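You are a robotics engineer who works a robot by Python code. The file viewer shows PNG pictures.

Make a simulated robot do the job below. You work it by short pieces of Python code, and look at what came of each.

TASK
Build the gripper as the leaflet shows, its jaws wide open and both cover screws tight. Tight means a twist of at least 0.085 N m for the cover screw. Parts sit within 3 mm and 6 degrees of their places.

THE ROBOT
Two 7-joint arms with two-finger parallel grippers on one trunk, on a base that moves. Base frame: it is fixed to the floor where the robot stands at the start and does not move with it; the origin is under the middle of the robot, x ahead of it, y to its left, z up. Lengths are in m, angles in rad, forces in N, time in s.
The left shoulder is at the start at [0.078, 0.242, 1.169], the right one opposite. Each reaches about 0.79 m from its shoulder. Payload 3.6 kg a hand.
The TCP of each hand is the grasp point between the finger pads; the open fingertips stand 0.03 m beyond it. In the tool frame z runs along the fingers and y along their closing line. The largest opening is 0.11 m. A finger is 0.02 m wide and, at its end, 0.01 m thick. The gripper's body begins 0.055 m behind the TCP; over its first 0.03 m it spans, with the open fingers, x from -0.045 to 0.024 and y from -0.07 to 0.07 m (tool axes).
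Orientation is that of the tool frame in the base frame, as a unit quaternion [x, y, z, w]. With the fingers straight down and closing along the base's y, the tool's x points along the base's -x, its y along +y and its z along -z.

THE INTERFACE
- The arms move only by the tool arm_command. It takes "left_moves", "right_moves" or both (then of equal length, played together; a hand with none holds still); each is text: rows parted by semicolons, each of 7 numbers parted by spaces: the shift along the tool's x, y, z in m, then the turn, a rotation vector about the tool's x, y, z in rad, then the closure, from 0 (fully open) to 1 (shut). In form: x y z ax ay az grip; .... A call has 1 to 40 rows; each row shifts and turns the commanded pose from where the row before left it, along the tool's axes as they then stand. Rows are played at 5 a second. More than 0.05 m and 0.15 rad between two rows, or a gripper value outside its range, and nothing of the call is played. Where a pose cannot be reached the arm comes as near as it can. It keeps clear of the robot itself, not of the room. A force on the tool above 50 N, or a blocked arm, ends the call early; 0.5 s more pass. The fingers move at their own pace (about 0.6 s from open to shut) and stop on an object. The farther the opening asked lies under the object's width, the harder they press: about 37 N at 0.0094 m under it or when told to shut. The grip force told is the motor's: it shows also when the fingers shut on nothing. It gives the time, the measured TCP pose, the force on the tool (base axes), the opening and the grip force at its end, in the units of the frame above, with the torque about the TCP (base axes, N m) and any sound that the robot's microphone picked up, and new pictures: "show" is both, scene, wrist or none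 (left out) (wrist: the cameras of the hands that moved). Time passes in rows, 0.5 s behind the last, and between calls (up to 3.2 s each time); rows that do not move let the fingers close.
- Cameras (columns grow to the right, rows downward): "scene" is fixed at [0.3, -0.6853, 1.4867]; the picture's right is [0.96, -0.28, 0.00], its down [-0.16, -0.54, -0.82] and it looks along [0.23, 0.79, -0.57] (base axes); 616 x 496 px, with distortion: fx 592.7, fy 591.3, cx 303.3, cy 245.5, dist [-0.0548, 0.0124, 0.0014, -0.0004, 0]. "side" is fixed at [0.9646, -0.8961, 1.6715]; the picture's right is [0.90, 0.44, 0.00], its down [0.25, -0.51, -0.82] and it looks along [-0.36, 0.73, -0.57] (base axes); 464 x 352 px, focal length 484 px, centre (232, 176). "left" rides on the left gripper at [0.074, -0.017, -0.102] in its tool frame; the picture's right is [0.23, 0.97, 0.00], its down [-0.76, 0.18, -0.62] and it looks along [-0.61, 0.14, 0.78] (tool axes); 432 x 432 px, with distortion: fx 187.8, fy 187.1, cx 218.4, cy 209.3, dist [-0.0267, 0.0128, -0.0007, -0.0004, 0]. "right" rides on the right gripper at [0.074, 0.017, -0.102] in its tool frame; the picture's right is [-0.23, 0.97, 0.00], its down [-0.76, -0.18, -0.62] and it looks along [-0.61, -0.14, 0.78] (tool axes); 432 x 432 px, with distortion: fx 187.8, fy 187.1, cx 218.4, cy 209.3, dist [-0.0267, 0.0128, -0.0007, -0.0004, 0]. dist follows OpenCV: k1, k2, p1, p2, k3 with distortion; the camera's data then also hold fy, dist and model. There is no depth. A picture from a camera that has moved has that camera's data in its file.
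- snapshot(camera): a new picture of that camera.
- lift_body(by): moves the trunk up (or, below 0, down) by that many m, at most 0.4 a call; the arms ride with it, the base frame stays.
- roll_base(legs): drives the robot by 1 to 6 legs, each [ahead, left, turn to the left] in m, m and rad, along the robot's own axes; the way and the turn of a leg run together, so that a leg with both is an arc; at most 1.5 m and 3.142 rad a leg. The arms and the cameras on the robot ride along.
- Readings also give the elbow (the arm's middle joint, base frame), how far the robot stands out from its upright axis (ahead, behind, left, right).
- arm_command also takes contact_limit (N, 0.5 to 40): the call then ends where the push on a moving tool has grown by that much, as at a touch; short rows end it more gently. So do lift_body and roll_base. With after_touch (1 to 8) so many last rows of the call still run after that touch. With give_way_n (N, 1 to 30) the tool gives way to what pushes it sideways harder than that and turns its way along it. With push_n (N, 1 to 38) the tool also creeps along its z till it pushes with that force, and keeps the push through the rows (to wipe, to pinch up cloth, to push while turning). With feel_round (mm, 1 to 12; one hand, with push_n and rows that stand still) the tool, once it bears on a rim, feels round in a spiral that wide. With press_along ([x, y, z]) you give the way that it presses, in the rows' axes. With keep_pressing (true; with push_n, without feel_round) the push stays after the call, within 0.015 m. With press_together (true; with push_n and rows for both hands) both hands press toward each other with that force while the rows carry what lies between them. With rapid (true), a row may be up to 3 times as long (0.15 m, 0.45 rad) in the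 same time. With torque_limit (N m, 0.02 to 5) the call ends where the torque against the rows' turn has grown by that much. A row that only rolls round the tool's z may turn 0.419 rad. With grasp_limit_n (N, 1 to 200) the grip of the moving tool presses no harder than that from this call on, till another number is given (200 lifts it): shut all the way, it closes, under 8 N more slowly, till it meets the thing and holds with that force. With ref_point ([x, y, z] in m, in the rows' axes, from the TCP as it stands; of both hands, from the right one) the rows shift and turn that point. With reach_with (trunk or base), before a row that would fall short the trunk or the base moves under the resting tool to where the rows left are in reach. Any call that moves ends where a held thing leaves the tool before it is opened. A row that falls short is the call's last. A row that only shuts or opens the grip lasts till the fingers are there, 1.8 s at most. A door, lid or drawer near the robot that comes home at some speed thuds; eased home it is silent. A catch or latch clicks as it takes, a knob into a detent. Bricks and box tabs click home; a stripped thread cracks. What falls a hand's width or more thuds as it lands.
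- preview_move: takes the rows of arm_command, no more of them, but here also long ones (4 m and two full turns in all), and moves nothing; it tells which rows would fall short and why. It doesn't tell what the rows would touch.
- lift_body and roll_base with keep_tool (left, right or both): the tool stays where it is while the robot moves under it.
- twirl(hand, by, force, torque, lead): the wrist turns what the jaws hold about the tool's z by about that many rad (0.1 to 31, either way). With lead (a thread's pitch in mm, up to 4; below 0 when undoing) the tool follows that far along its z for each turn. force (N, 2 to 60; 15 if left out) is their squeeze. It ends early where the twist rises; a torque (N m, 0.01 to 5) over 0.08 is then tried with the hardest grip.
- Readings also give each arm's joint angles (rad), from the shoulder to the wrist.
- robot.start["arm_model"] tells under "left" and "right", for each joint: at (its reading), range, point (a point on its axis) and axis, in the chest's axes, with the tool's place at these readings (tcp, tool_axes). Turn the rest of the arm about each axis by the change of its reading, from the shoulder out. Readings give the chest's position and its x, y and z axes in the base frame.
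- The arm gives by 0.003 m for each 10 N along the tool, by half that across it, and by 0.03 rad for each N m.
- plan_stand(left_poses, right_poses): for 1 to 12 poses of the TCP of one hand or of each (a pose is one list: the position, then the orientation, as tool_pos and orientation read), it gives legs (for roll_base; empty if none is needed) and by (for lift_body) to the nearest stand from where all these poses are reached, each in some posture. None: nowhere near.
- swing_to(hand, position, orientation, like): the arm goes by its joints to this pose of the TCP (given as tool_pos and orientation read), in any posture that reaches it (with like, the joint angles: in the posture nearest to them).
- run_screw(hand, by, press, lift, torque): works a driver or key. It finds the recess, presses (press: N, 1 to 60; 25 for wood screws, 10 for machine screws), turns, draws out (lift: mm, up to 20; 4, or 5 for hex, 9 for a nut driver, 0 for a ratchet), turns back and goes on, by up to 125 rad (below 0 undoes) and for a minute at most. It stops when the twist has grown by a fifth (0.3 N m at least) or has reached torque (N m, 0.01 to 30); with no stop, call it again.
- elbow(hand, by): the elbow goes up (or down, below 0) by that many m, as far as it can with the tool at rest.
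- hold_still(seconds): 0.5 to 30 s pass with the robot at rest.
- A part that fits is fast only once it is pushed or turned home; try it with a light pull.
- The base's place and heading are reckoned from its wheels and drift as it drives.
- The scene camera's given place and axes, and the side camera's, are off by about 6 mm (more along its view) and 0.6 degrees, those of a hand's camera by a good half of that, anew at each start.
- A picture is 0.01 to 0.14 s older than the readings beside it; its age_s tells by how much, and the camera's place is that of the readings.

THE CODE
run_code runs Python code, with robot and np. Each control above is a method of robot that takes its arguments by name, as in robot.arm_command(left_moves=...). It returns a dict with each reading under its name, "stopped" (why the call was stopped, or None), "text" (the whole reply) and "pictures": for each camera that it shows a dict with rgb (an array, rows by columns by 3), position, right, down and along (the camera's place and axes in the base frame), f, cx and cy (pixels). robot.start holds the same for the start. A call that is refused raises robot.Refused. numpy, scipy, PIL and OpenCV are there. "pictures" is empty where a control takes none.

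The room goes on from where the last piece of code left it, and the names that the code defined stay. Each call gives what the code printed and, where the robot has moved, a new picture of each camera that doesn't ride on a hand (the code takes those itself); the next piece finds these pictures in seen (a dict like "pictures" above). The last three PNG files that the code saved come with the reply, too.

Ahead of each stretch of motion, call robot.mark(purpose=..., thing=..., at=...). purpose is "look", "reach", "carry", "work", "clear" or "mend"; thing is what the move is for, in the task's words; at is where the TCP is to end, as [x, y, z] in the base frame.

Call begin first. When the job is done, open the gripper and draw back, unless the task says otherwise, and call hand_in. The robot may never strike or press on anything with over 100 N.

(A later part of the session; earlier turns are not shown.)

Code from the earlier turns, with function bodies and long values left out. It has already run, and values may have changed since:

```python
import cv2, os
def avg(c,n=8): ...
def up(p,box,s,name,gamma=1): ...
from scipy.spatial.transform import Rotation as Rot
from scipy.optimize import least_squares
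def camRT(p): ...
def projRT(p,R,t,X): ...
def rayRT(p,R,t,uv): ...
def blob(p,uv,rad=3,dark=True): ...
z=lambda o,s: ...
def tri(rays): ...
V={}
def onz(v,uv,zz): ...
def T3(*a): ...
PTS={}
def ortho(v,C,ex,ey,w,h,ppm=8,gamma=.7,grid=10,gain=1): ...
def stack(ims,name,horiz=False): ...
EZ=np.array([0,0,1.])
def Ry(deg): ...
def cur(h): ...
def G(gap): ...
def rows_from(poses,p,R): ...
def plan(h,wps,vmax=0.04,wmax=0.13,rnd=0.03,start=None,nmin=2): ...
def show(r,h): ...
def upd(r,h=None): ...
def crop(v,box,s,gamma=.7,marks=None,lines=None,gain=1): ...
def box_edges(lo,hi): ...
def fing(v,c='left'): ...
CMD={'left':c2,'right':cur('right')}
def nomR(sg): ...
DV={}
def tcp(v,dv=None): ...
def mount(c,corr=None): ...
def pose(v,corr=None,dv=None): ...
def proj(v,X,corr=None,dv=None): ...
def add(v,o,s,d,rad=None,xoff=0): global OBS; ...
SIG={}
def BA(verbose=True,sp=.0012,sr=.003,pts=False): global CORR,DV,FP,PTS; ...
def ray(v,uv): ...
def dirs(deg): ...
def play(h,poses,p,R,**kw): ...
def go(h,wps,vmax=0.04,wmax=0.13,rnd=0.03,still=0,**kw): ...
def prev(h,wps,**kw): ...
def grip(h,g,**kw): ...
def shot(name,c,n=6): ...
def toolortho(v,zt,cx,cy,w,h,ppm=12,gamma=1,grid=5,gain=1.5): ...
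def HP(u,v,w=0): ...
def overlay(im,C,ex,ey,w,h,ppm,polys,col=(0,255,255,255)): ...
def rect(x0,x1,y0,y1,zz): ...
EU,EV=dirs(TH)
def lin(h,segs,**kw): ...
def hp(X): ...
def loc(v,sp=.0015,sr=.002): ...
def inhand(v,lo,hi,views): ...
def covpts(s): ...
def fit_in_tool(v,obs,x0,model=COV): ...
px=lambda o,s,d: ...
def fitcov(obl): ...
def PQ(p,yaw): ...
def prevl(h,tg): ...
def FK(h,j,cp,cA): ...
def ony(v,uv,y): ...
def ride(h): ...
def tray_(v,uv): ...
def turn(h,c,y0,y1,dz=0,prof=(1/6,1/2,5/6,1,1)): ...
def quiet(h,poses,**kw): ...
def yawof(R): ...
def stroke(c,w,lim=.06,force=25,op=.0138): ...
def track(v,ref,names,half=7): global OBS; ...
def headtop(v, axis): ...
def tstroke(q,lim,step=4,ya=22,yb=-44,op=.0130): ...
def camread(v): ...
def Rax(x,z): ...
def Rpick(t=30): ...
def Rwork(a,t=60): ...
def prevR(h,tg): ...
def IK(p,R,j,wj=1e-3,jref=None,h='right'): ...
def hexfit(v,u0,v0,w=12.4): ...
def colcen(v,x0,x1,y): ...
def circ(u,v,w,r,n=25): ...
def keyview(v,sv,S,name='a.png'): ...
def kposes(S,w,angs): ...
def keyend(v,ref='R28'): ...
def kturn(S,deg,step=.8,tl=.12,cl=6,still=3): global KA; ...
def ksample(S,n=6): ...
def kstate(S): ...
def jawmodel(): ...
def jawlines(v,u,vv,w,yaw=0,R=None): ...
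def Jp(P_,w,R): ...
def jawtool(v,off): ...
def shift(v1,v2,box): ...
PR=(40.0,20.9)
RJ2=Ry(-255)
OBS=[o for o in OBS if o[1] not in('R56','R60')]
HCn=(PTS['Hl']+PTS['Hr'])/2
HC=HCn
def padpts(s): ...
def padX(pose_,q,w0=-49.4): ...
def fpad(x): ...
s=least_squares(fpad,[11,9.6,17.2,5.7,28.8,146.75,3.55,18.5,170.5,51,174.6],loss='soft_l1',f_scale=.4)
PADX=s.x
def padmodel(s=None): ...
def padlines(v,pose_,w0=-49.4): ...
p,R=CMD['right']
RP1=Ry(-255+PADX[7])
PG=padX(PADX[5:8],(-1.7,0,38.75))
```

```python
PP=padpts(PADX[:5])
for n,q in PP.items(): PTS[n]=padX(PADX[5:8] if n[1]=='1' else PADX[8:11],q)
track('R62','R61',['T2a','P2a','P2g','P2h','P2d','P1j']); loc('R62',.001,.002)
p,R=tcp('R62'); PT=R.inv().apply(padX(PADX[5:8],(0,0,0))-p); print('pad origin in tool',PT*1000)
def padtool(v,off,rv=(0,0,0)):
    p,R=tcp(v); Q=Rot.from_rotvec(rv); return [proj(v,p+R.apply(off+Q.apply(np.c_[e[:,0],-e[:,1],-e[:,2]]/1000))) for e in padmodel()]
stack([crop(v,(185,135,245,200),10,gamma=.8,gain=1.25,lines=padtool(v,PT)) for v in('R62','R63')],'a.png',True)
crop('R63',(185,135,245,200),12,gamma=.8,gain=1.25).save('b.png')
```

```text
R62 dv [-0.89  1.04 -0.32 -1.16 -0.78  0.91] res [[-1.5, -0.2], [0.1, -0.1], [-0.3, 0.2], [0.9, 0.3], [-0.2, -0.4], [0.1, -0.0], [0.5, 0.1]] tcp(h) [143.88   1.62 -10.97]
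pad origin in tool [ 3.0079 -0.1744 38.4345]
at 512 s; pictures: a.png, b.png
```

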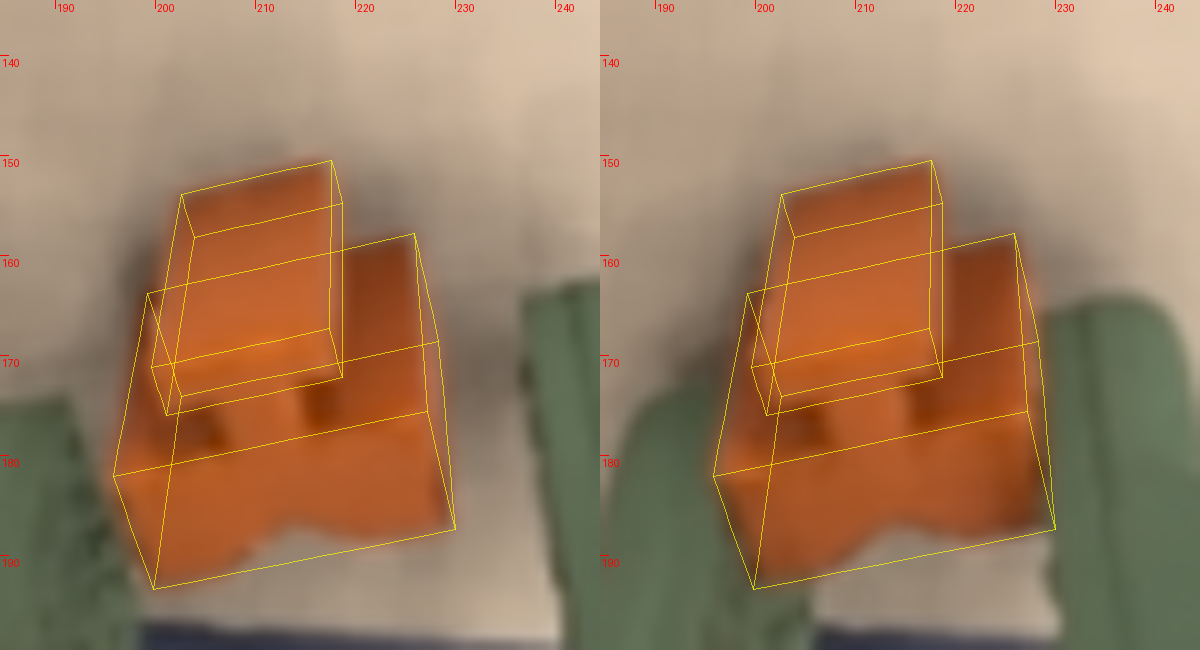

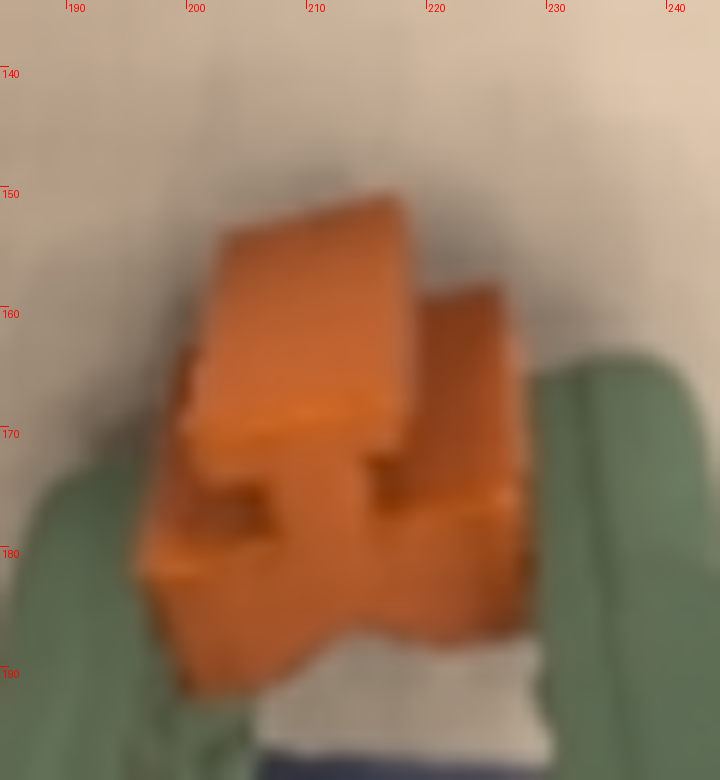

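```python
PT=np.array([.0030,0,.0384]); OBS=[o for o in OBS if o[1]!='R62']
def Pp(P_,w,R): return HP(*P_,w)-R.apply(PT)
QR=(24.0,.4)
robot.mark(purpose='carry',thing='pad',at=Pp(QR,36,RJ2).tolist())
p,R=CMD['right']; CMD['right']=(p+np.array([-.0005,.0006,-.0002]),R); p=CMD['right'][0]
wps=[(p+EZ*.04,RP1,1.),(Pp((95,1),84,RJ2),Ry(-252),1.),(Pp((32,.4),86,RJ2),RJ2,1.),(Pp(QR,76,RJ2),RJ2,1.)]
poses,p,R=plan('right',wps,.028,.12,.025,start=CMD['right'])
poses=[(p+EZ*.003,R,1.)]+poses+[(Pp(QR,w,RJ2),RJ2,1.) for w in(72,70,68.7,67.9,67.5,67.5)]
print([hp(q+S.apply(PT)).round().tolist() for q,S,_ in poses])
pv=robot.preview_move(right_moves=rows_from(poses,p,R))['text']; print(pv)
if 'every row' in pv:
    r=play('right',poses,p,R); shot('R64','right',20); shot('sc50','scene',8); shot('sd50','side',8)
    crop('R64',(60,20,360,270),3.8,gamma=.8,gain=1.1,marks=[proj('R64',PTS[n])[0] for n in('Bnl','Bfl','Bfr','Bnr','D1','D5','Hub','T1a','T2a','P2a','P2c','P2d','P2f')]).save('a.png')
    crop('R64',(180,125,250,205),12,gamma=.7,gain=1.25).save('b.png')
```

```text
[[147.0, 3.0, -46.0], [147.0, 3.0, -42.0], [147.0, 3.0, -22.0], [139.0, 3.0, 4.0], [126.0, 2.0, 29.0], [112.0, 2.0, 53.0], [97.0, 1.0, 75.0], [75.0, 1.0, 84.0], [47.0, 1.0, 86.0], [28.0, 0.0, 81.0], [24.0, 0.0, 76.0], [24.0, 0.0, 72.0], [24.0, 0.0, 70.0], [24.0, 0.0, 69.0], [24.0, 0.0, 68.0], [24.0, 0.0, 68.0], [24.0, 0.0, 68.0]]
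every row is in reach
right t 515.8 pos [0.5605, -0.026, 1.0212] yaw 104.70 zax [ 0.0016 -0.0012 -1.    ] F [0.0, -0.4, -0.5] T [0.01, -0.03, 0.01] gap 0.021 gf 37.1 stopped: None
    ["right joints allow a turn about the tool's z of: [1.222, -5.236]"]
   read-cmd [-0.2  0.9  0.5]
at 516 s; pictures: scene, side, a.png, b.png
```

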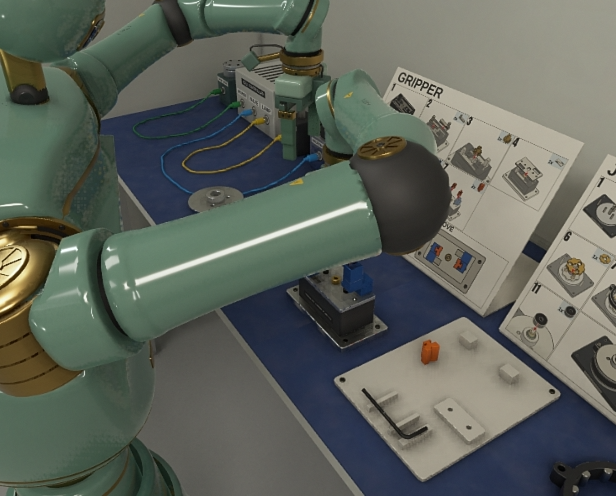

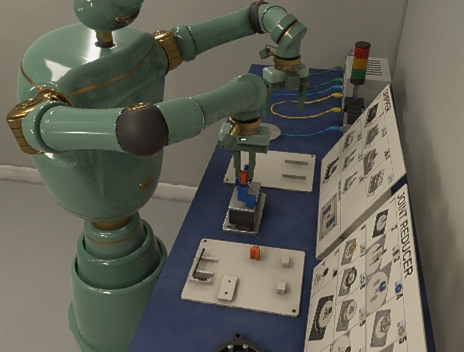

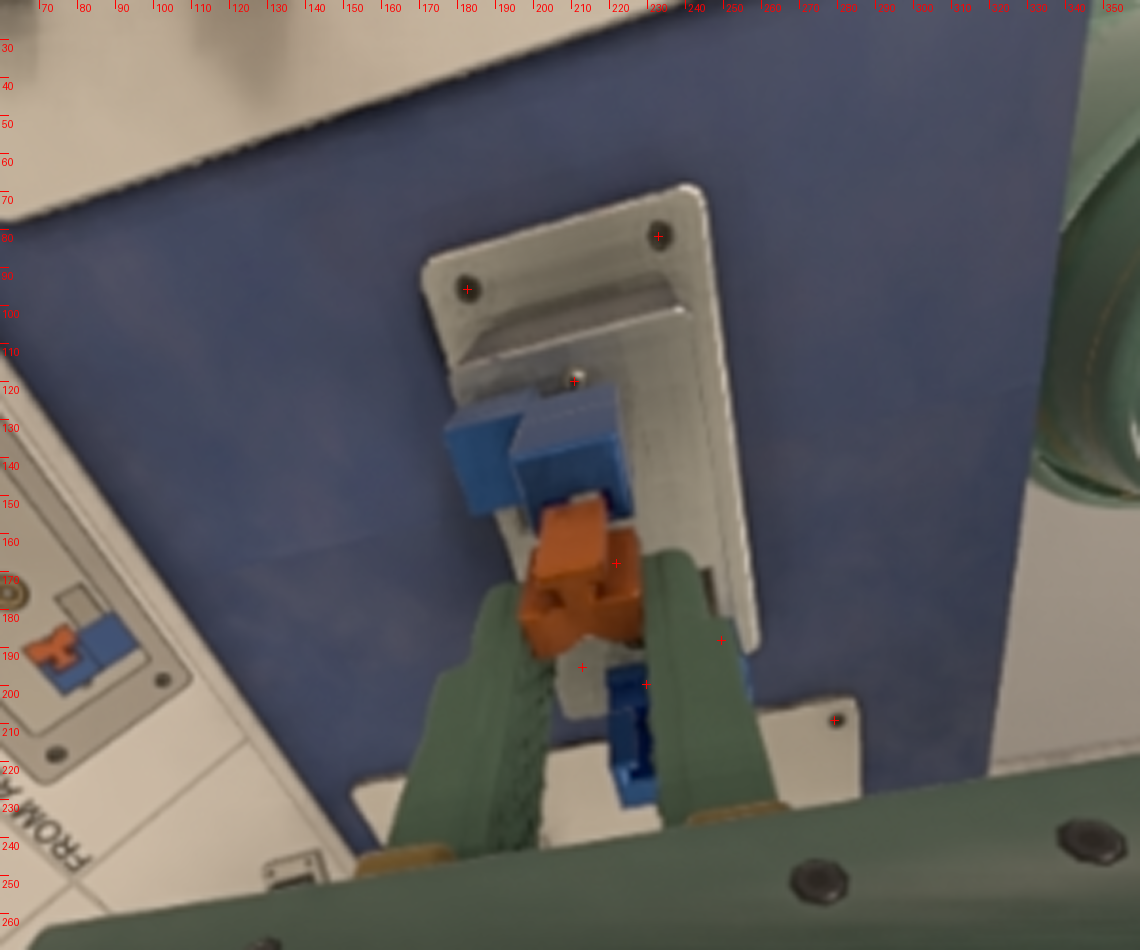

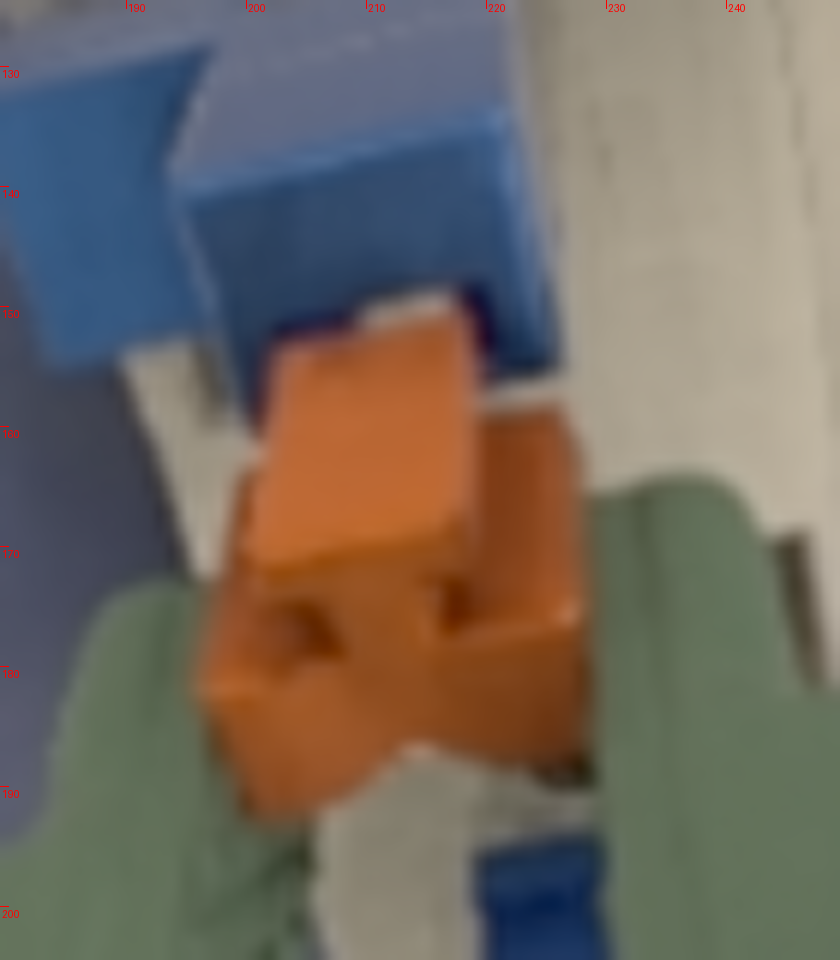

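```python
add('R64',(60,20),3.8,{'Bfr':(468,289),'Bnr':(659,234)},rad=5); add('R64',(60,20),3.8,{'T1a':(836,720)},rad=3)
print(proj('R64',PTS['T2a']))
loc('R64',.001,.002); camread('R64')
p,R=tcp('R64'); f=hp(p+R.apply(PT)); print('pad',f.round(2),yawof(R))
def slotview(v,zt,off,name='a.png'):
    p,R=tcp(v); M=R.as_matrix(); C=p+R.apply([.018,0,zt]); ex,ey=M[:,1],M[:,0]
    im=ortho(v,C,ex,ey,36,36,16,gamma=.7,grid=0,gain=1.3); im2=im.copy()
    W,D,L,Rw,H=PADX[:5]
    rail=[(D,W),(D,3),(L-3.6,3),(L-3.6,Rw),(L,Rw),(L,-Rw),(L-3.6,-Rw),(L-3.6,-3),(D,-3),(D,-W)]
    overlay(im2,C,ex,ey,36,36,16,[[p+R.apply([off[0]+x/1000,off[1]+y/1000,zt]) for x,y in rail],[p+R.apply([off[0]+x/1000,off[1]+y/1000,zt]) for x,y in[(D+.1,W),(D+17,W),(D+17,-W),(D+.1,-W)]]],col=(255,255,0,255))
    stack([im,im2],name,True)
zt=(hp(p)[2]-64.3)/1000; print(zt); slotview('R64',zt,PT)
crop('R64',(170,110,250,205),10,gamma=.7,gain=1.25,lines=jawlines('R64',*PR,7.3,180)+padtool('R64',PT)).save('b.png')
```

```text
[[269.991   -6.6493]]
R64 dv [ 0.51  0.19 -0.35 -0.07 -0.46 -1.56] res [[0.0, -0.0], [0.1, 0.0], [-0.2, 0.0]] tcp(h) [ 20.94   0.94 105.55]
R64 read [-0.2  0.9  0.5] [-1.2 -1.6 -5.2] cam [-0.5  0.9  1. ] [ 0.6  0.  -5.2]
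pad [23.95  0.95 67.15] 104.910698201869
0.041250967368057036
at 516 s; pictures: a.png, b.png
```

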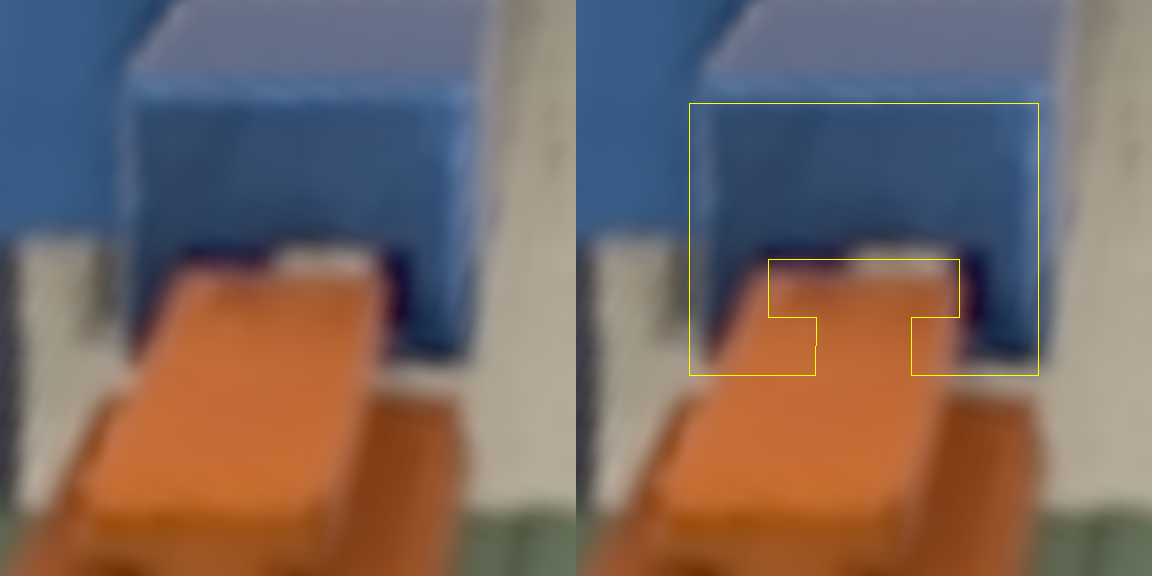

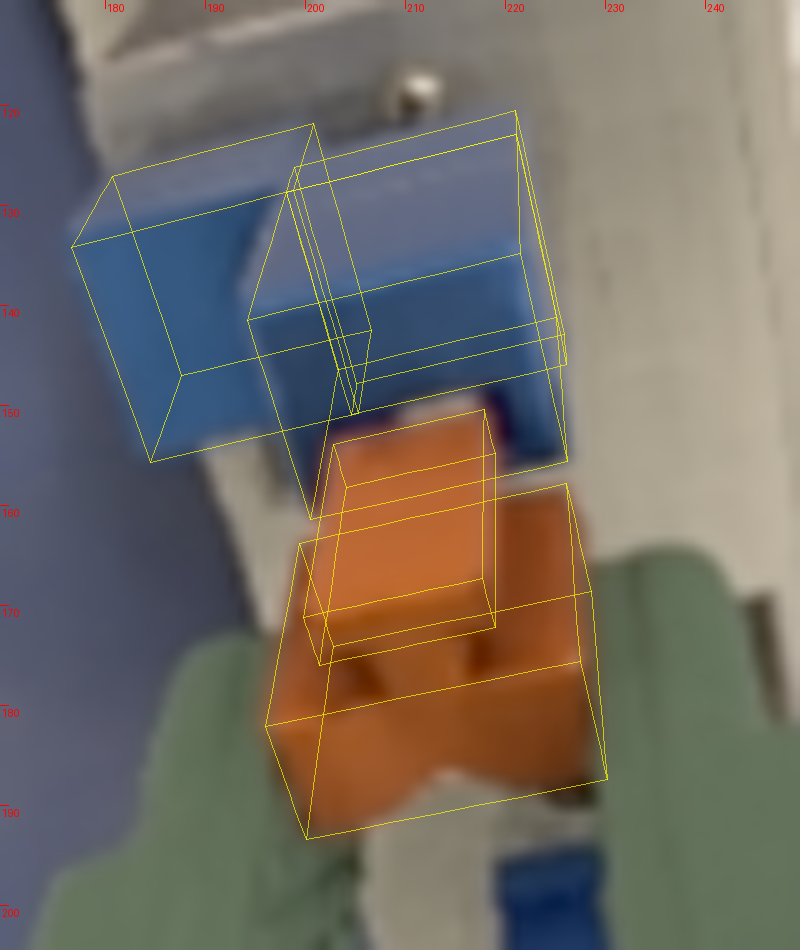

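```python
p,R=CMD['right']; R=Rot.from_rotvec([0,-.0005,-.002])*R
QR=(24.7,.25); CMD['right']=(HP(23.95,.95,67.2)-R.apply(PT),R)
r=lin('right',[(Pp(QR,65.8,RJ2),RJ2,3),(Pp(QR,61,RJ2),RJ2,5),(Pp(QR,39,RJ2),RJ2,8),(Pp(QR,33.5,RJ2),RJ2,6)],contact_limit=6)
print(hp(cur('right')[0]+cur('right')[1].apply(PT)))
shot('R65','right',12); shot('sd51','side',8); shot('sc51','scene',8)
stack([crop('R65',(170,130,250,210),8,gamma=.7,gain=1.25,lines=padtool('R65',PT)),crop('sd51',(222,160,270,215),11,gamma=.75,gain=1.2)],'a.png',True)
```

```text
right t 518.0 pos [0.561, -0.027, 1.0181] yaw 104.79 zax [ 0.0016 -0.0012 -1.    ] F [-1.4, 0.0, 0.1] T [-0.03, -0.01, 0.0] gap 0.021 gf 36.7 stopped: stopped in row 8 (right hand): the force on the tool changed by as much as was asked; the commanded pose now lies on the row's line, as far along as the tool got
    ["right joints allow a turn about the tool's z of: [1.222, -5.236]", "stopped in row 8 (right hand): the force on the tool changed by as much as was asked; the commanded pose now lies on the row's line, as far along as the tool got"]
   read-cmd [ 0.3  0.6 31.4]
[24.2669  0.6987 64.9218]
at 518 s; pictures: scene, side, a.png
```

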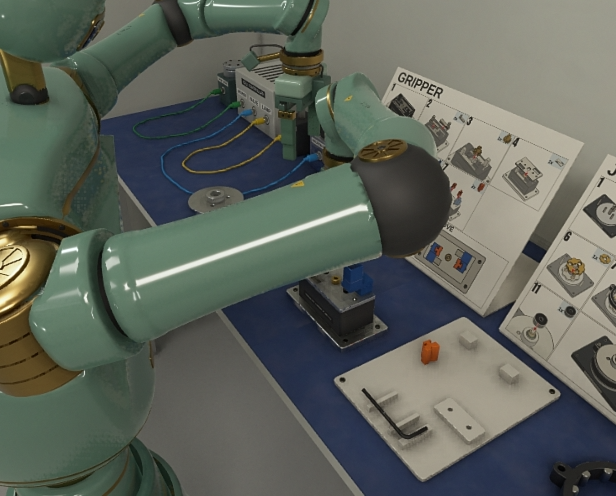

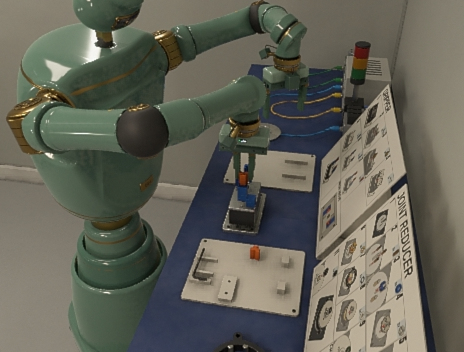

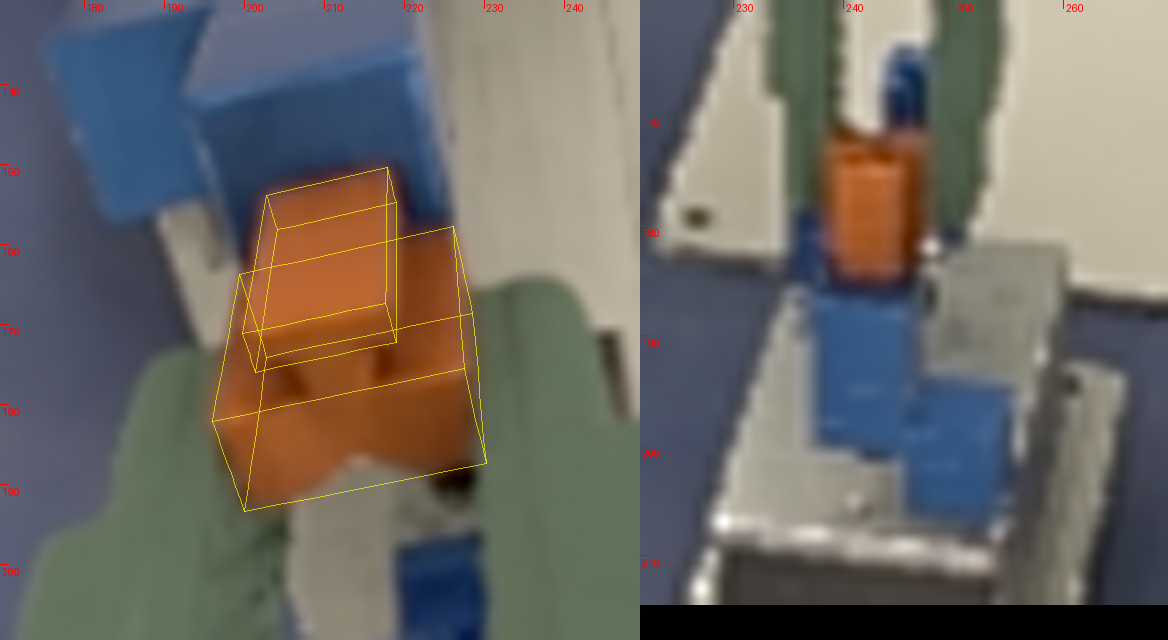

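```python
shot('R65','right',40); V['R65']['cmd']=(Pp(QR,64.4,RJ2),RJ2)
track('R65','R64',['Bfr','Bnr','T1a']); loc('R65',.001,.002); p,R=tcp('R65'); print(hp(p+R.apply(PT)))
slotview('R65',.0386,PT)
p,R=tcp('R65'); M=R.as_matrix(); C=p+R.apply([.018,0,.0386])
def chan(v):
    q=dict(V[v]); g=V[v]['f32']; y=g@np.array([.299,.587,.114]); q['f32']=np.repeat(y[...,None],3,2); V['_g']=q; DV['_g']=DV.get(v,np.zeros(6)); return '_g'
stack([ortho(chan('R65'),C,M[:,1],M[:,0],36,36,16,gamma=.8,grid=2,gain=1.9),ortho(chan('R64'),tcp('R64')[0]+R.apply([.018,0,.0413]),M[:,1],M[:,0],36,36,16,gamma=.8,grid=2,gain=1.9)],'b.png',True)
```

```text
R65 dv [ 0.24  0.44 -1.26 -0.28 -0.57 -1.37] res [[-0.0, -0.0], [0.1, 0.1], [-0.2, -0.1]] tcp(h) [ 21.34   0.6  101.54]
[24.3535  0.6134 63.1399]
at 518 s; pictures: a.png, b.png
```

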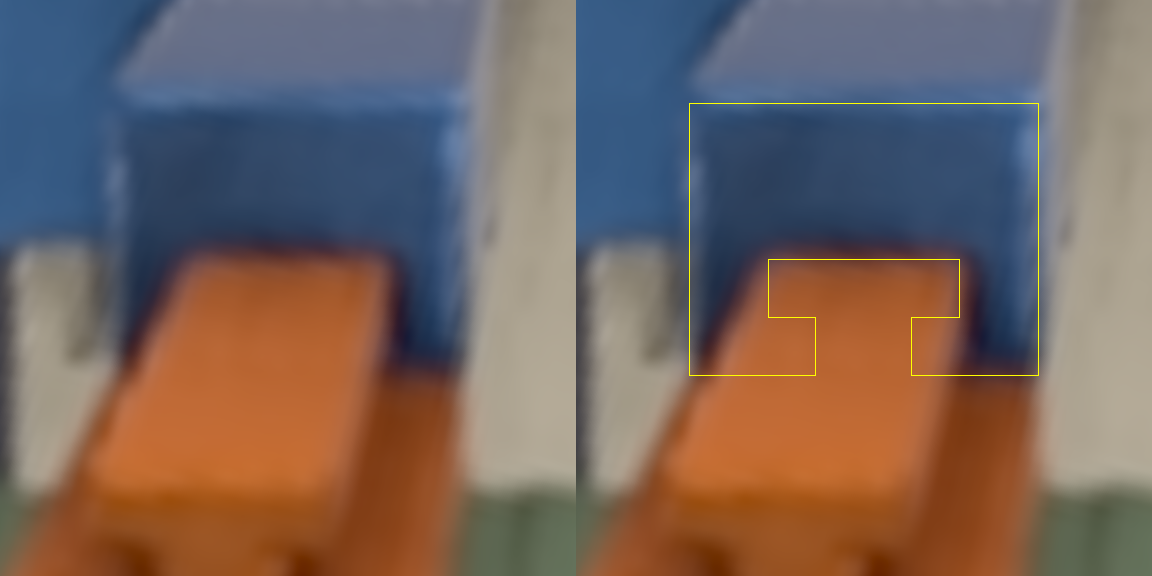

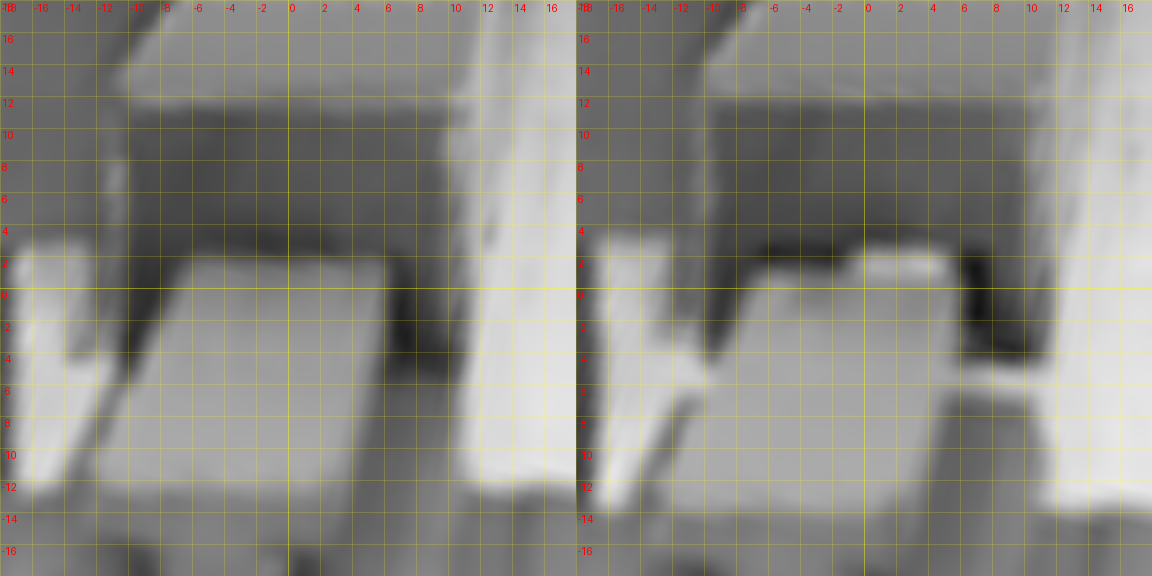

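```python
def prof(v,zt,ys,xs):
    p,R=tcp(v); X=np.array([[x/1000,y/1000,zt] for x in xs for y in ys]); uv=proj(v,p+R.apply(X)).astype(np.float32).reshape(len(xs),len(ys),2)
    return cv2.remap(V[v]['f32'].astype(np.float32),uv[...,0],uv[...,1],cv2.INTER_CUBIC).mean(1)
np.set_printoptions(linewidth=200)
for v,zt in(('R64',.0413),('R65',.0386)):
    xs=np.arange(17,23.1,.5); print(v,xs)
    for ys in(np.linspace(1,4,6),np.linspace(-5,-2.5,6)): P_=prof(v,zt,ys,xs); print('  G',P_[:,1].round(0),' R',P_[:,0].round(0))
    xs=np.arange(9.5,15.6,.5); print(xs); P_=prof(v,zt,np.linspace(7.5,9.5,5),xs); print('  G',P_[:,1].round(0),' R',P_[:,0].round(0),'B',P_[:,2].round(0))
```

```text
R64 [17.  17.5 18.  18.5 19.  19.5 20.  20.5 21.  21.5 22.  22.5 23. ]
  G [40. 41. 43. 51. 62. 67. 58. 41. 27. 23. 26. 28. 29.]  R [96. 93. 89. 88. 89. 84. 67. 42. 24. 16. 16. 16. 16.]
  G [38. 37. 38. 34. 25. 16. 11. 13. 19. 23. 25. 25. 26.]  R [93. 88. 82. 70. 50. 30. 15. 10. 11. 14. 14. 14. 14.]
[ 9.5 10.  10.5 11.  11.5 12.  12.5 13.  13.5 14.  14.5 15.  15.5]
  G [28. 28. 32. 44. 60. 72. 71. 51. 28. 16. 13. 15. 15.]  R [71. 68. 67. 72. 81. 86. 79. 55. 28. 13.  7.  8.  8.] B [ 9. 11. 16. 30. 47. 62. 64. 50. 32. 26. 27. 31. 32.]
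R65 [17.  17.5 18.  18.5 19.  19.5 20.  20.5 21.  21.5 22.  22.5 23. ]
  G [40. 38. 37. 36. 33. 28. 20. 18. 20. 24. 27. 28. 29.]  R [96. 93. 89. 84. 76. 60. 41. 27. 19. 17. 16. 16. 17.]
  G [40. 39. 38. 37. 35. 29. 22. 18. 18. 20. 22. 24. 26.]  R [96. 93. 89. 84. 76. 61. 43. 28. 18. 14. 13. 14. 15.]
[ 9.5 10.  10.5 11.  11.5 12.  12.5 13.  13.5 14.  14.5 15.  15.5]
  G [25. 25. 24. 23. 22. 20. 17. 14. 13. 13. 14. 16. 17.]  R [68. 67. 65. 61. 56. 48. 36. 24. 16. 10.  9.  9. 10.] B [ 7.  7.  8.  9. 11. 14. 16. 19. 22. 26. 29. 31. 34.]
at 518 s; pictures: none, as the robot has not moved
```

```python
def patch(v,zt,xs,ys):
    p,R=tcp(v); X=np.array([[x/1000,y/1000,zt] for x in xs for y in ys]); uv=proj(v,p+R.apply(X)).astype(np.float32).reshape(len(xs),len(ys),2)
    return cv2.remap(V[v]['f32'].mean(2).astype(np.float32),uv[...,0],uv[...,1],cv2.INTER_CUBIC)
for z64 in(.0413,.042):
  for nm,xs,ys in(('back',np.arange(26,34,.4),np.arange(-7,7,.5)),('right',np.arange(16,27,.5),np.arange(9,15,.3)),('left',np.arange(19,28,.5),np.arange(-13,-8,.3))):
    A=patch('R64',z64,xs,ys); A=(A-A.mean())/A.std(); best=[]
    for d in np.arange(-1.5,1.51,.05):
        B=patch('R65',.0386,xs+(d if nm=='back' else -.5),ys+(0 if nm=='back' else d)); best.append((np.mean(((B-B.mean())/B.std()-A)**2),d))
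    print(z64,nm,np.round(min(best),3))
for v,zt in(('R64',.0413),('R65',.0386)):
    p,R=tcp(v); ys=np.arange(4,13.1,.5); print(v,ys,'\n',patch(v,zt,np.arange(16.5,19.1,.5),ys).mean(0).round(0))
ys=np.arange(-9,9.1,.5); print(ys,'\n',patch('R64',.0413,[19.7,20.0],ys).mean(0).round(0))
```

```text
0.0413 back [ 0.025 -0.35 ]
0.0413 right [ 0.018 -0.35 ]
0.0413 left [ 0.079 -0.6  ]
0.042 back [ 0.026 -0.1  ]
0.042 right [ 0.016 -0.35 ]
0.042 left [ 0.083 -0.45 ]
R64 [ 4.   4.5  5.   5.5  6.   6.5  7.   7.5  8.   8.5  9.   9.5 10.  10.5 11.  11.5 12.  12.5 13. ] 
 [55. 55. 53. 45. 31. 17. 10. 12. 19. 25. 28. 32. 39. 44. 43. 49. 66. 82. 90.]
R65 [ 4.   4.5  5.   5.5  6.   6.5  7.   7.5  8.   8.5  9.   9.5 10.  10.5 11.  11.5 12.  12.5 13. ] 
 [46. 46. 48. 46. 36. 23. 16. 18. 23. 25. 29. 35. 43. 45. 50. 64. 79. 87. 90.]
[-9.  -8.5 -8.  -7.5 -7.  -6.5 -6.  -5.5 -5.  -4.5 -4.  -3.5 -3.  -2.5 -2.  -1.5 -1.  -0.5  0.   0.5  1.   1.5  2.   2.5  3.   3.5  4.   4.5  5.   5.5  6.   6.5  7.   7.5  8.   8.5  9. ] 
 [23. 22. 22. 22. 21. 19. 17. 18. 19. 19. 20. 19. 18. 17. 17. 22. 32. 43. 55. 61. 61. 61. 59. 62. 66. 68. 68. 63. 53. 37. 23. 15. 14. 18. 25. 31. 33.]
at 518 s; pictures: none, as the robot has not moved
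```

```python
CMD['right']=(Pp(QR,64.3,RJ2),RJ2)
poses=[(Pp((QR[0]-d,QR[1]-.1),64.3,RJ2),RJ2,1.) for d in(.1,.2,.3,.4,.5,.6,.6,.6)]
r=play('right',poses,*CMD['right'],push_n=2.5)
print(hp(cur('right')[0]+cur('right')[1].apply(PT)))
shot('R66','right',20)
stack([crop(v,(170,130,250,210),7,gamma=.7,gain=1.25,lines=padtool(v,PT)) for v in('R65','R66')],'a.png',True)
```

```text
right t 519.9 pos [0.5593, -0.0279, 1.0115] yaw 104.70 zax [ 0.0016 -0.0012 -1.    ] F [1.5, 0.1, 0.5] T [0.06, -0.02, 0.01] gap 0.021 gf 36.8 stopped: None
    ["right joints allow a turn about the tool's z of: [1.222, -5.236]"]
   read-cmd [-1.2 -0.9 -6. ]
[24.6962 -1.1811 58.3218]
at 520 s; pictures: scene, side, a.png
```

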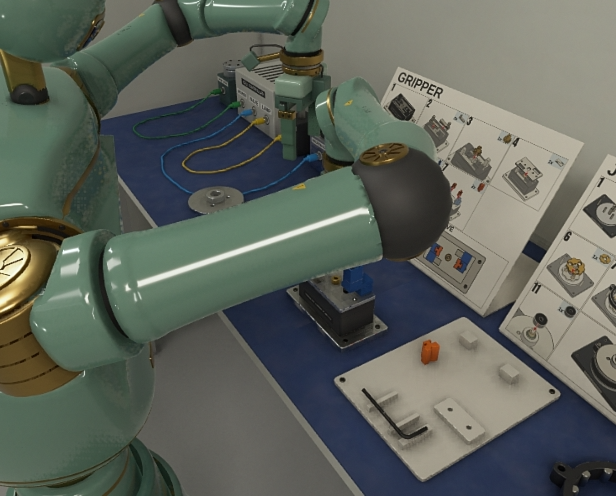

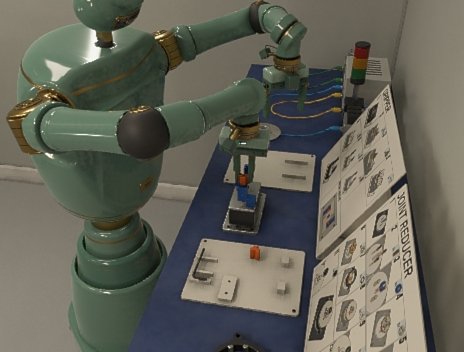

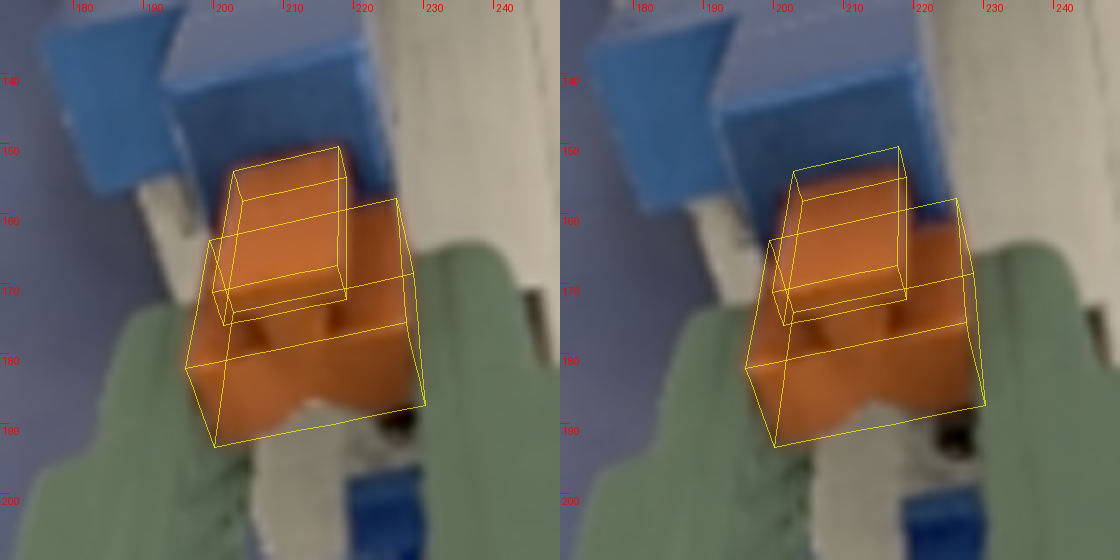

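```python
Q0=(QR[0]-.6,QR[1]-.1); CMD['right']=(Pp(Q0,57.6,RJ2),RJ2); Q1=(Q0[0]+.15,Q0[1]+.2)
r=lin('right',[(Pp(Q1,54,RJ2),RJ2,2),(Pp(Q1,39,RJ2),RJ2,5),(Pp(Q1,33.5,RJ2),RJ2,6)],contact_limit=8)
print(hp(cur('right')[0]+cur('right')[1].apply(PT)))
shot('R67','right',12); shot('sd52','side',8); shot('sc52','scene',8)
stack([crop('R67',(170,130,250,210),8,gamma=.7,gain=1.25,lines=padtool('R67',PT)),crop('sd52',(222,160,270,215),11,gamma=.75,gain=1.2)],'a.png',True)
```

```text
right t 522.2 pos [0.5605, -0.0274, 0.9961] yaw 104.70 zax [ 0.0032 -0.0024 -1.    ] F [-0.5, 0.1, 1.2] T [-0.07, -0.01, -0.02] gap 0.021 gf 36.7 stopped: stopped in row 9 (right hand): the force on the tool changed by as much as was asked; the commanded pose now lies on the row's line, as far along as the tool got
    ["right joints allow a turn about the tool's z of: [1.222, -5.236]", "stopped in row 9 (right hand): the force on the tool changed by as much as was asked; the commanded pose now lies on the row's line, as far along as the tool got"]
   read-cmd [-0.2 -0.3  9.4]
[24.5848  0.1539 42.9268]
at 522 s; pictures: scene, side, a.png
```

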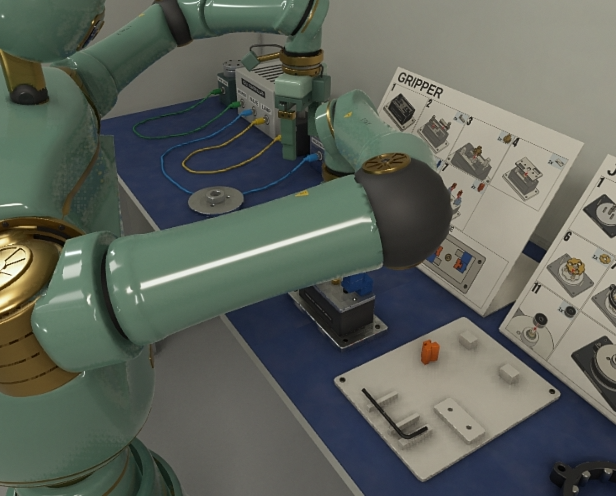

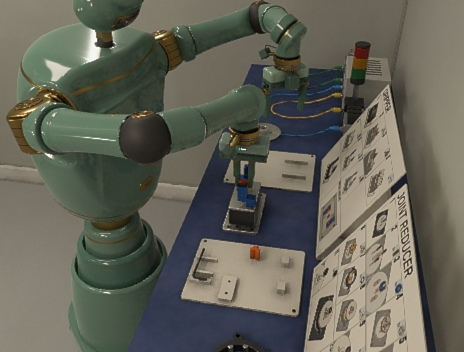

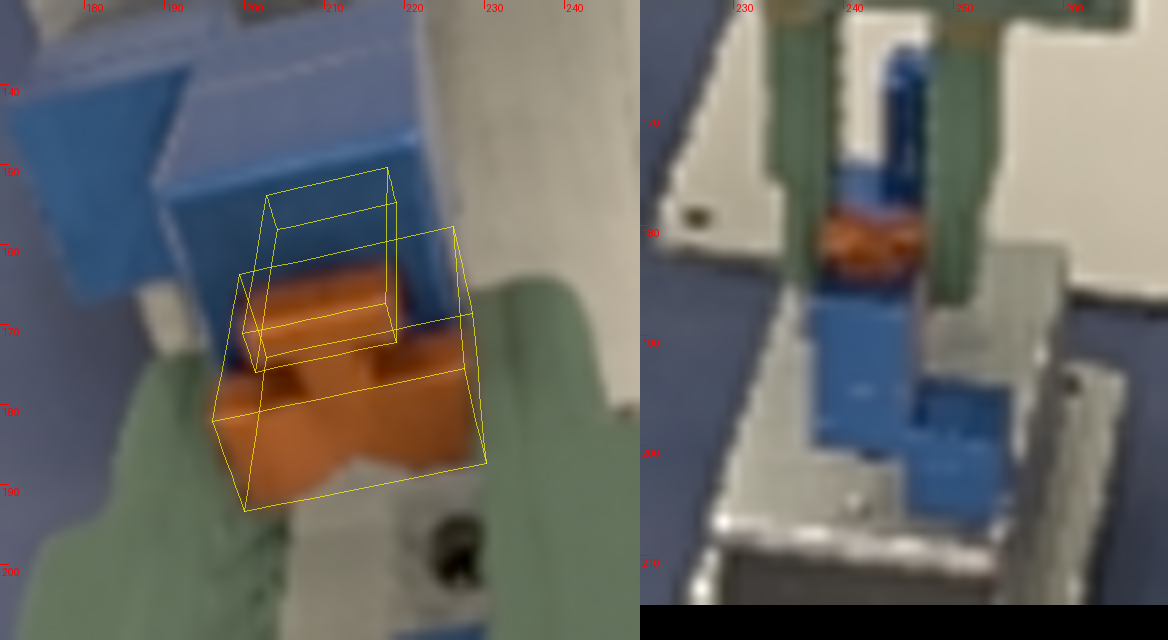

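```python
ims=[]
for v,C,ex in (('sc45',HP(-33.6,.6,47),EV),('sc44',HP(-34.2,1.4,47+16.8),EV),('sc30',HP(176.8,120.8,47-56.7),EV),('sc30',HP(256.8,120.8,47-56.7),EV),('R64',HP(-33.6,.6,47),EV)):
    ims.append(ortho(v,C,ex,EZ,30,50,8,gamma=.6,grid=5,gain=1.2))
stack(ims,'a.png',True)
# leaflet plane
A=HP(-286,186,-53);B=HP(138,195,-51);Cc=HP(-291,342,204); ex=(B-A)/np.linalg.norm(B-A); ey=(Cc-A)-ex*((Cc-A)@ex); ey/=np.linalg.norm(ey)
best=[]
for v in V:
    if v[0] in'RL' and 'cmd' in V[v]:
        X=A+ex*.265+ey*.135; R_,t=pose(v); d=np.linalg.norm(X-t); uv=proj(v,X)[0]
        if 0<uv[0]<432 and 0<uv[1]<230 and (X-t)@R_[:,2]>0: best.append((round(d,3),v))
print(sorted(best)[:8])
stack([ortho('sc31',A+ex*.21+ey*.10,ex,ey,420,200,3,gamma=.8,grid=0)],'b.png')
```

```text
[(np.float64(0.316), 'R45'), (np.float64(0.318), 'R37'), (np.float64(0.326), 'R38'), (np.float64(0.343), 'R39')]
at 522 s; pictures: a.png, b.png
```

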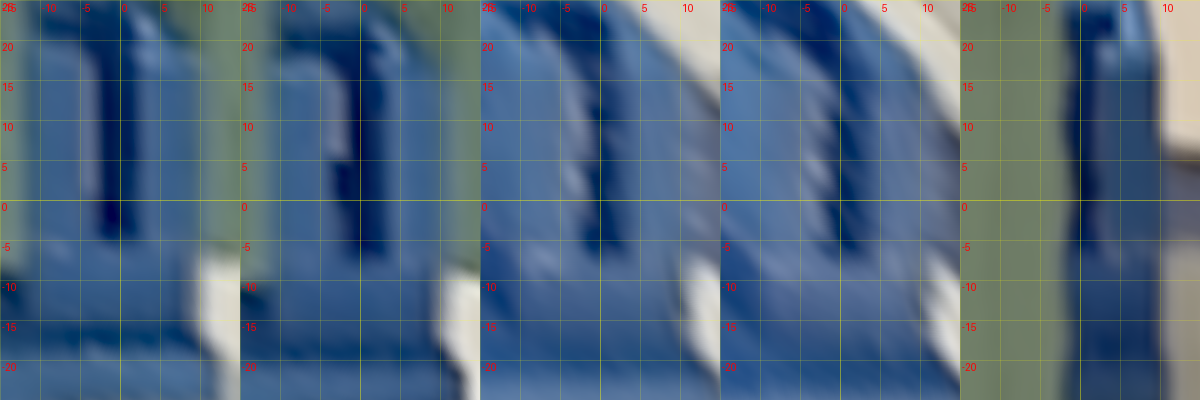

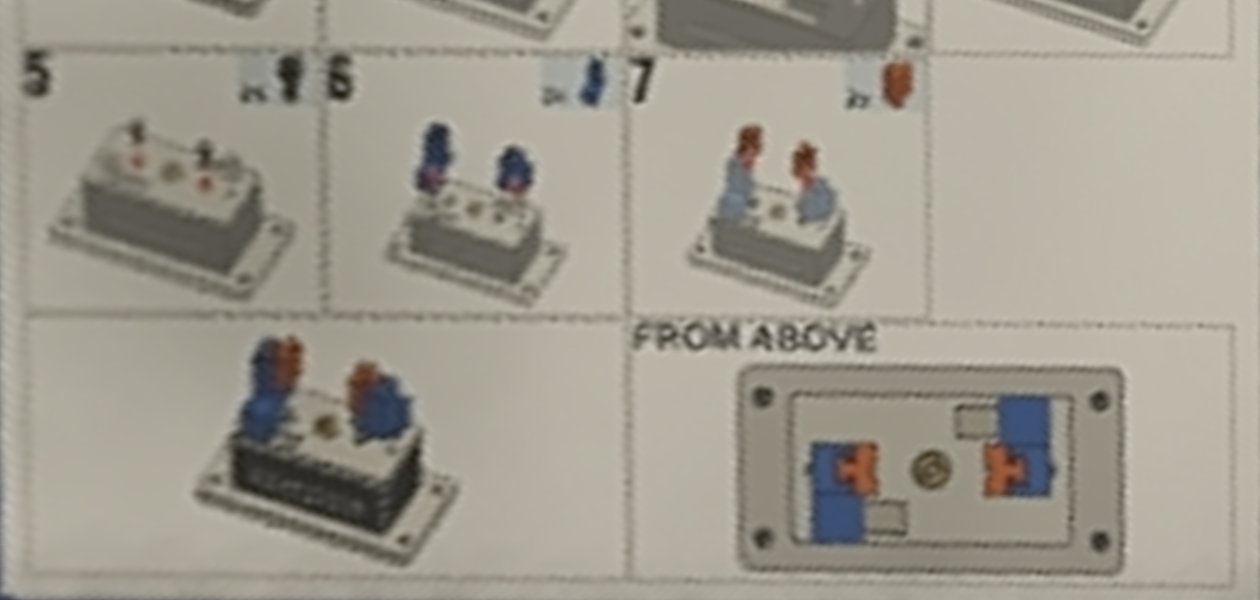

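```python
robot.mark(purpose='work',thing='pad',at=Pp(Q1,40.3,RJ2).tolist())
CMD['right']=(Pp(Q1,42.2,RJ2),RJ2)
r=lin('right',[(Pp(Q1,37.2,RJ2),RJ2,7),(Pp(Q1,37.2,RJ2),RJ2,1)],contact_limit=18)
print(hp(cur('right')[0]+cur('right')[1].apply(PT)))
shot('R68','right',12)
stack([crop(v,(170,130,250,210),7,gamma=.7,gain=1.25,lines=padtool(v,PT)) for v in('R67','R68')],'a.png',True)
```

```text
right t 524.0 pos [0.5591, -0.0271, 0.9952] yaw 104.70 zax [ 0.0051 -0.0065 -1.    ] F [-1.0, 0.9, 10.9] T [-0.09, -0.06, -0.01] gap 0.021 gf 36.6 stopped: None
    ["right joints allow a turn about the tool's z of: [1.222, -5.236]"]
   read-cmd [-1.6  0.   4.8]
[24.1013 -1.0886 42.041 ]
at 524 s; pictures: scene, side, a.png
```

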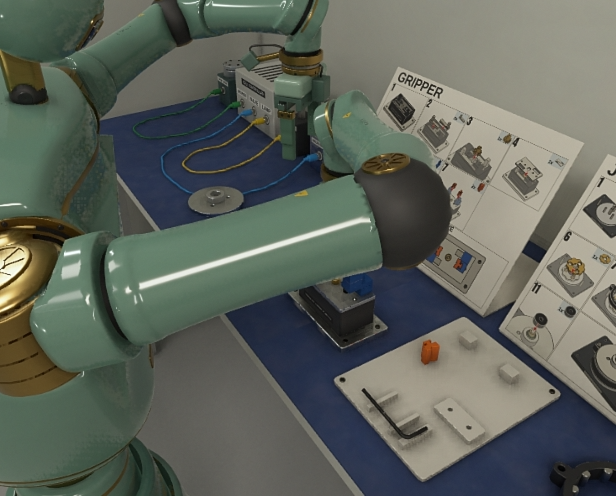

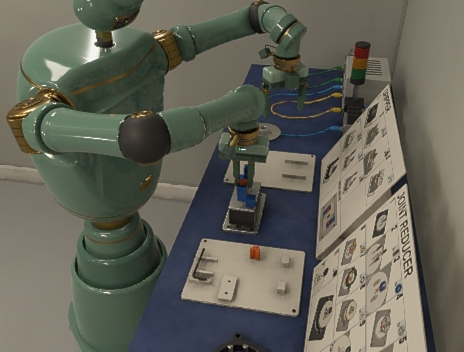

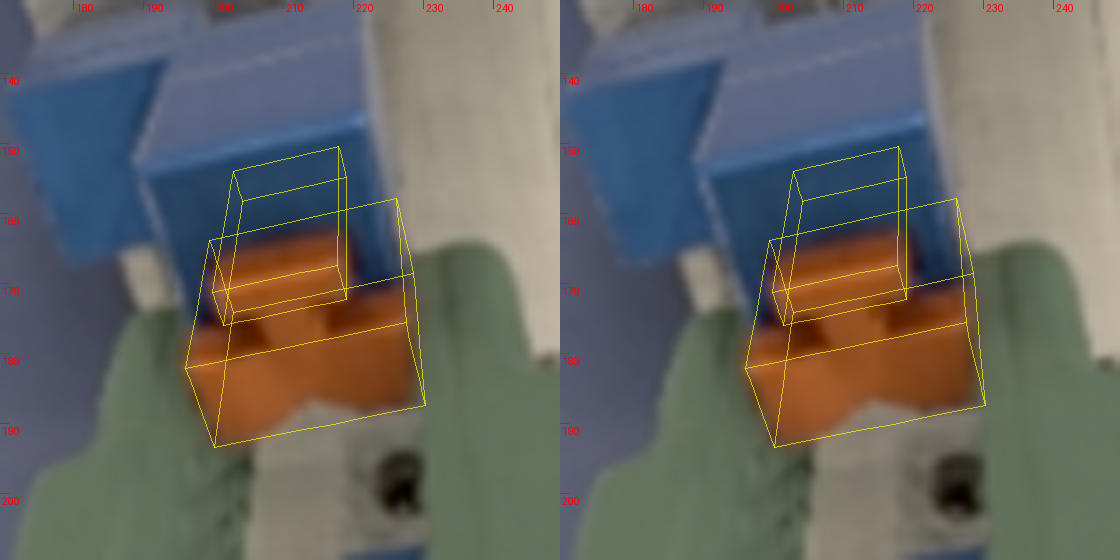

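```python
r=lin('right',[(Pp(Q1,33.4,RJ2),RJ2,5),(Pp(Q1,33.4,RJ2),RJ2,1)],contact_limit=12)
print(hp(cur('right')[0]+cur('right')[1].apply(PT)))
shot('R69','right',12)
stack([crop(v,(170,130,250,210),7,gamma=.7,gain=1.25,lines=padtool(v,PT)) for v in('R68','R69')],'a.png',True)
```

```text
right t 525.7 pos [0.5599, -0.0265, 0.9951] yaw 104.54 zax [ 0.0091 -0.0045 -0.9999] F [-0.3, 1.2, 2.2] T [0.03, -0.01, 0.01] gap 0.021 gf 36.9 stopped: stopped in row 6 (right hand): the force on the tool changed by as much as was asked; the commanded pose now lies on the row's line, as far along as the tool got
    ["right joints allow a turn about the tool's z of: [1.222, -5.236]", "stopped in row 6 (right hand): the force on the tool changed by as much as was asked; the commanded pose now lies on the row's line, as far along as the tool got"]
   read-cmd [-0.8  0.6  8.5]
[23.6971 -0.0007 41.939 ]
at 526 s; pictures: scene, side, a.png
```

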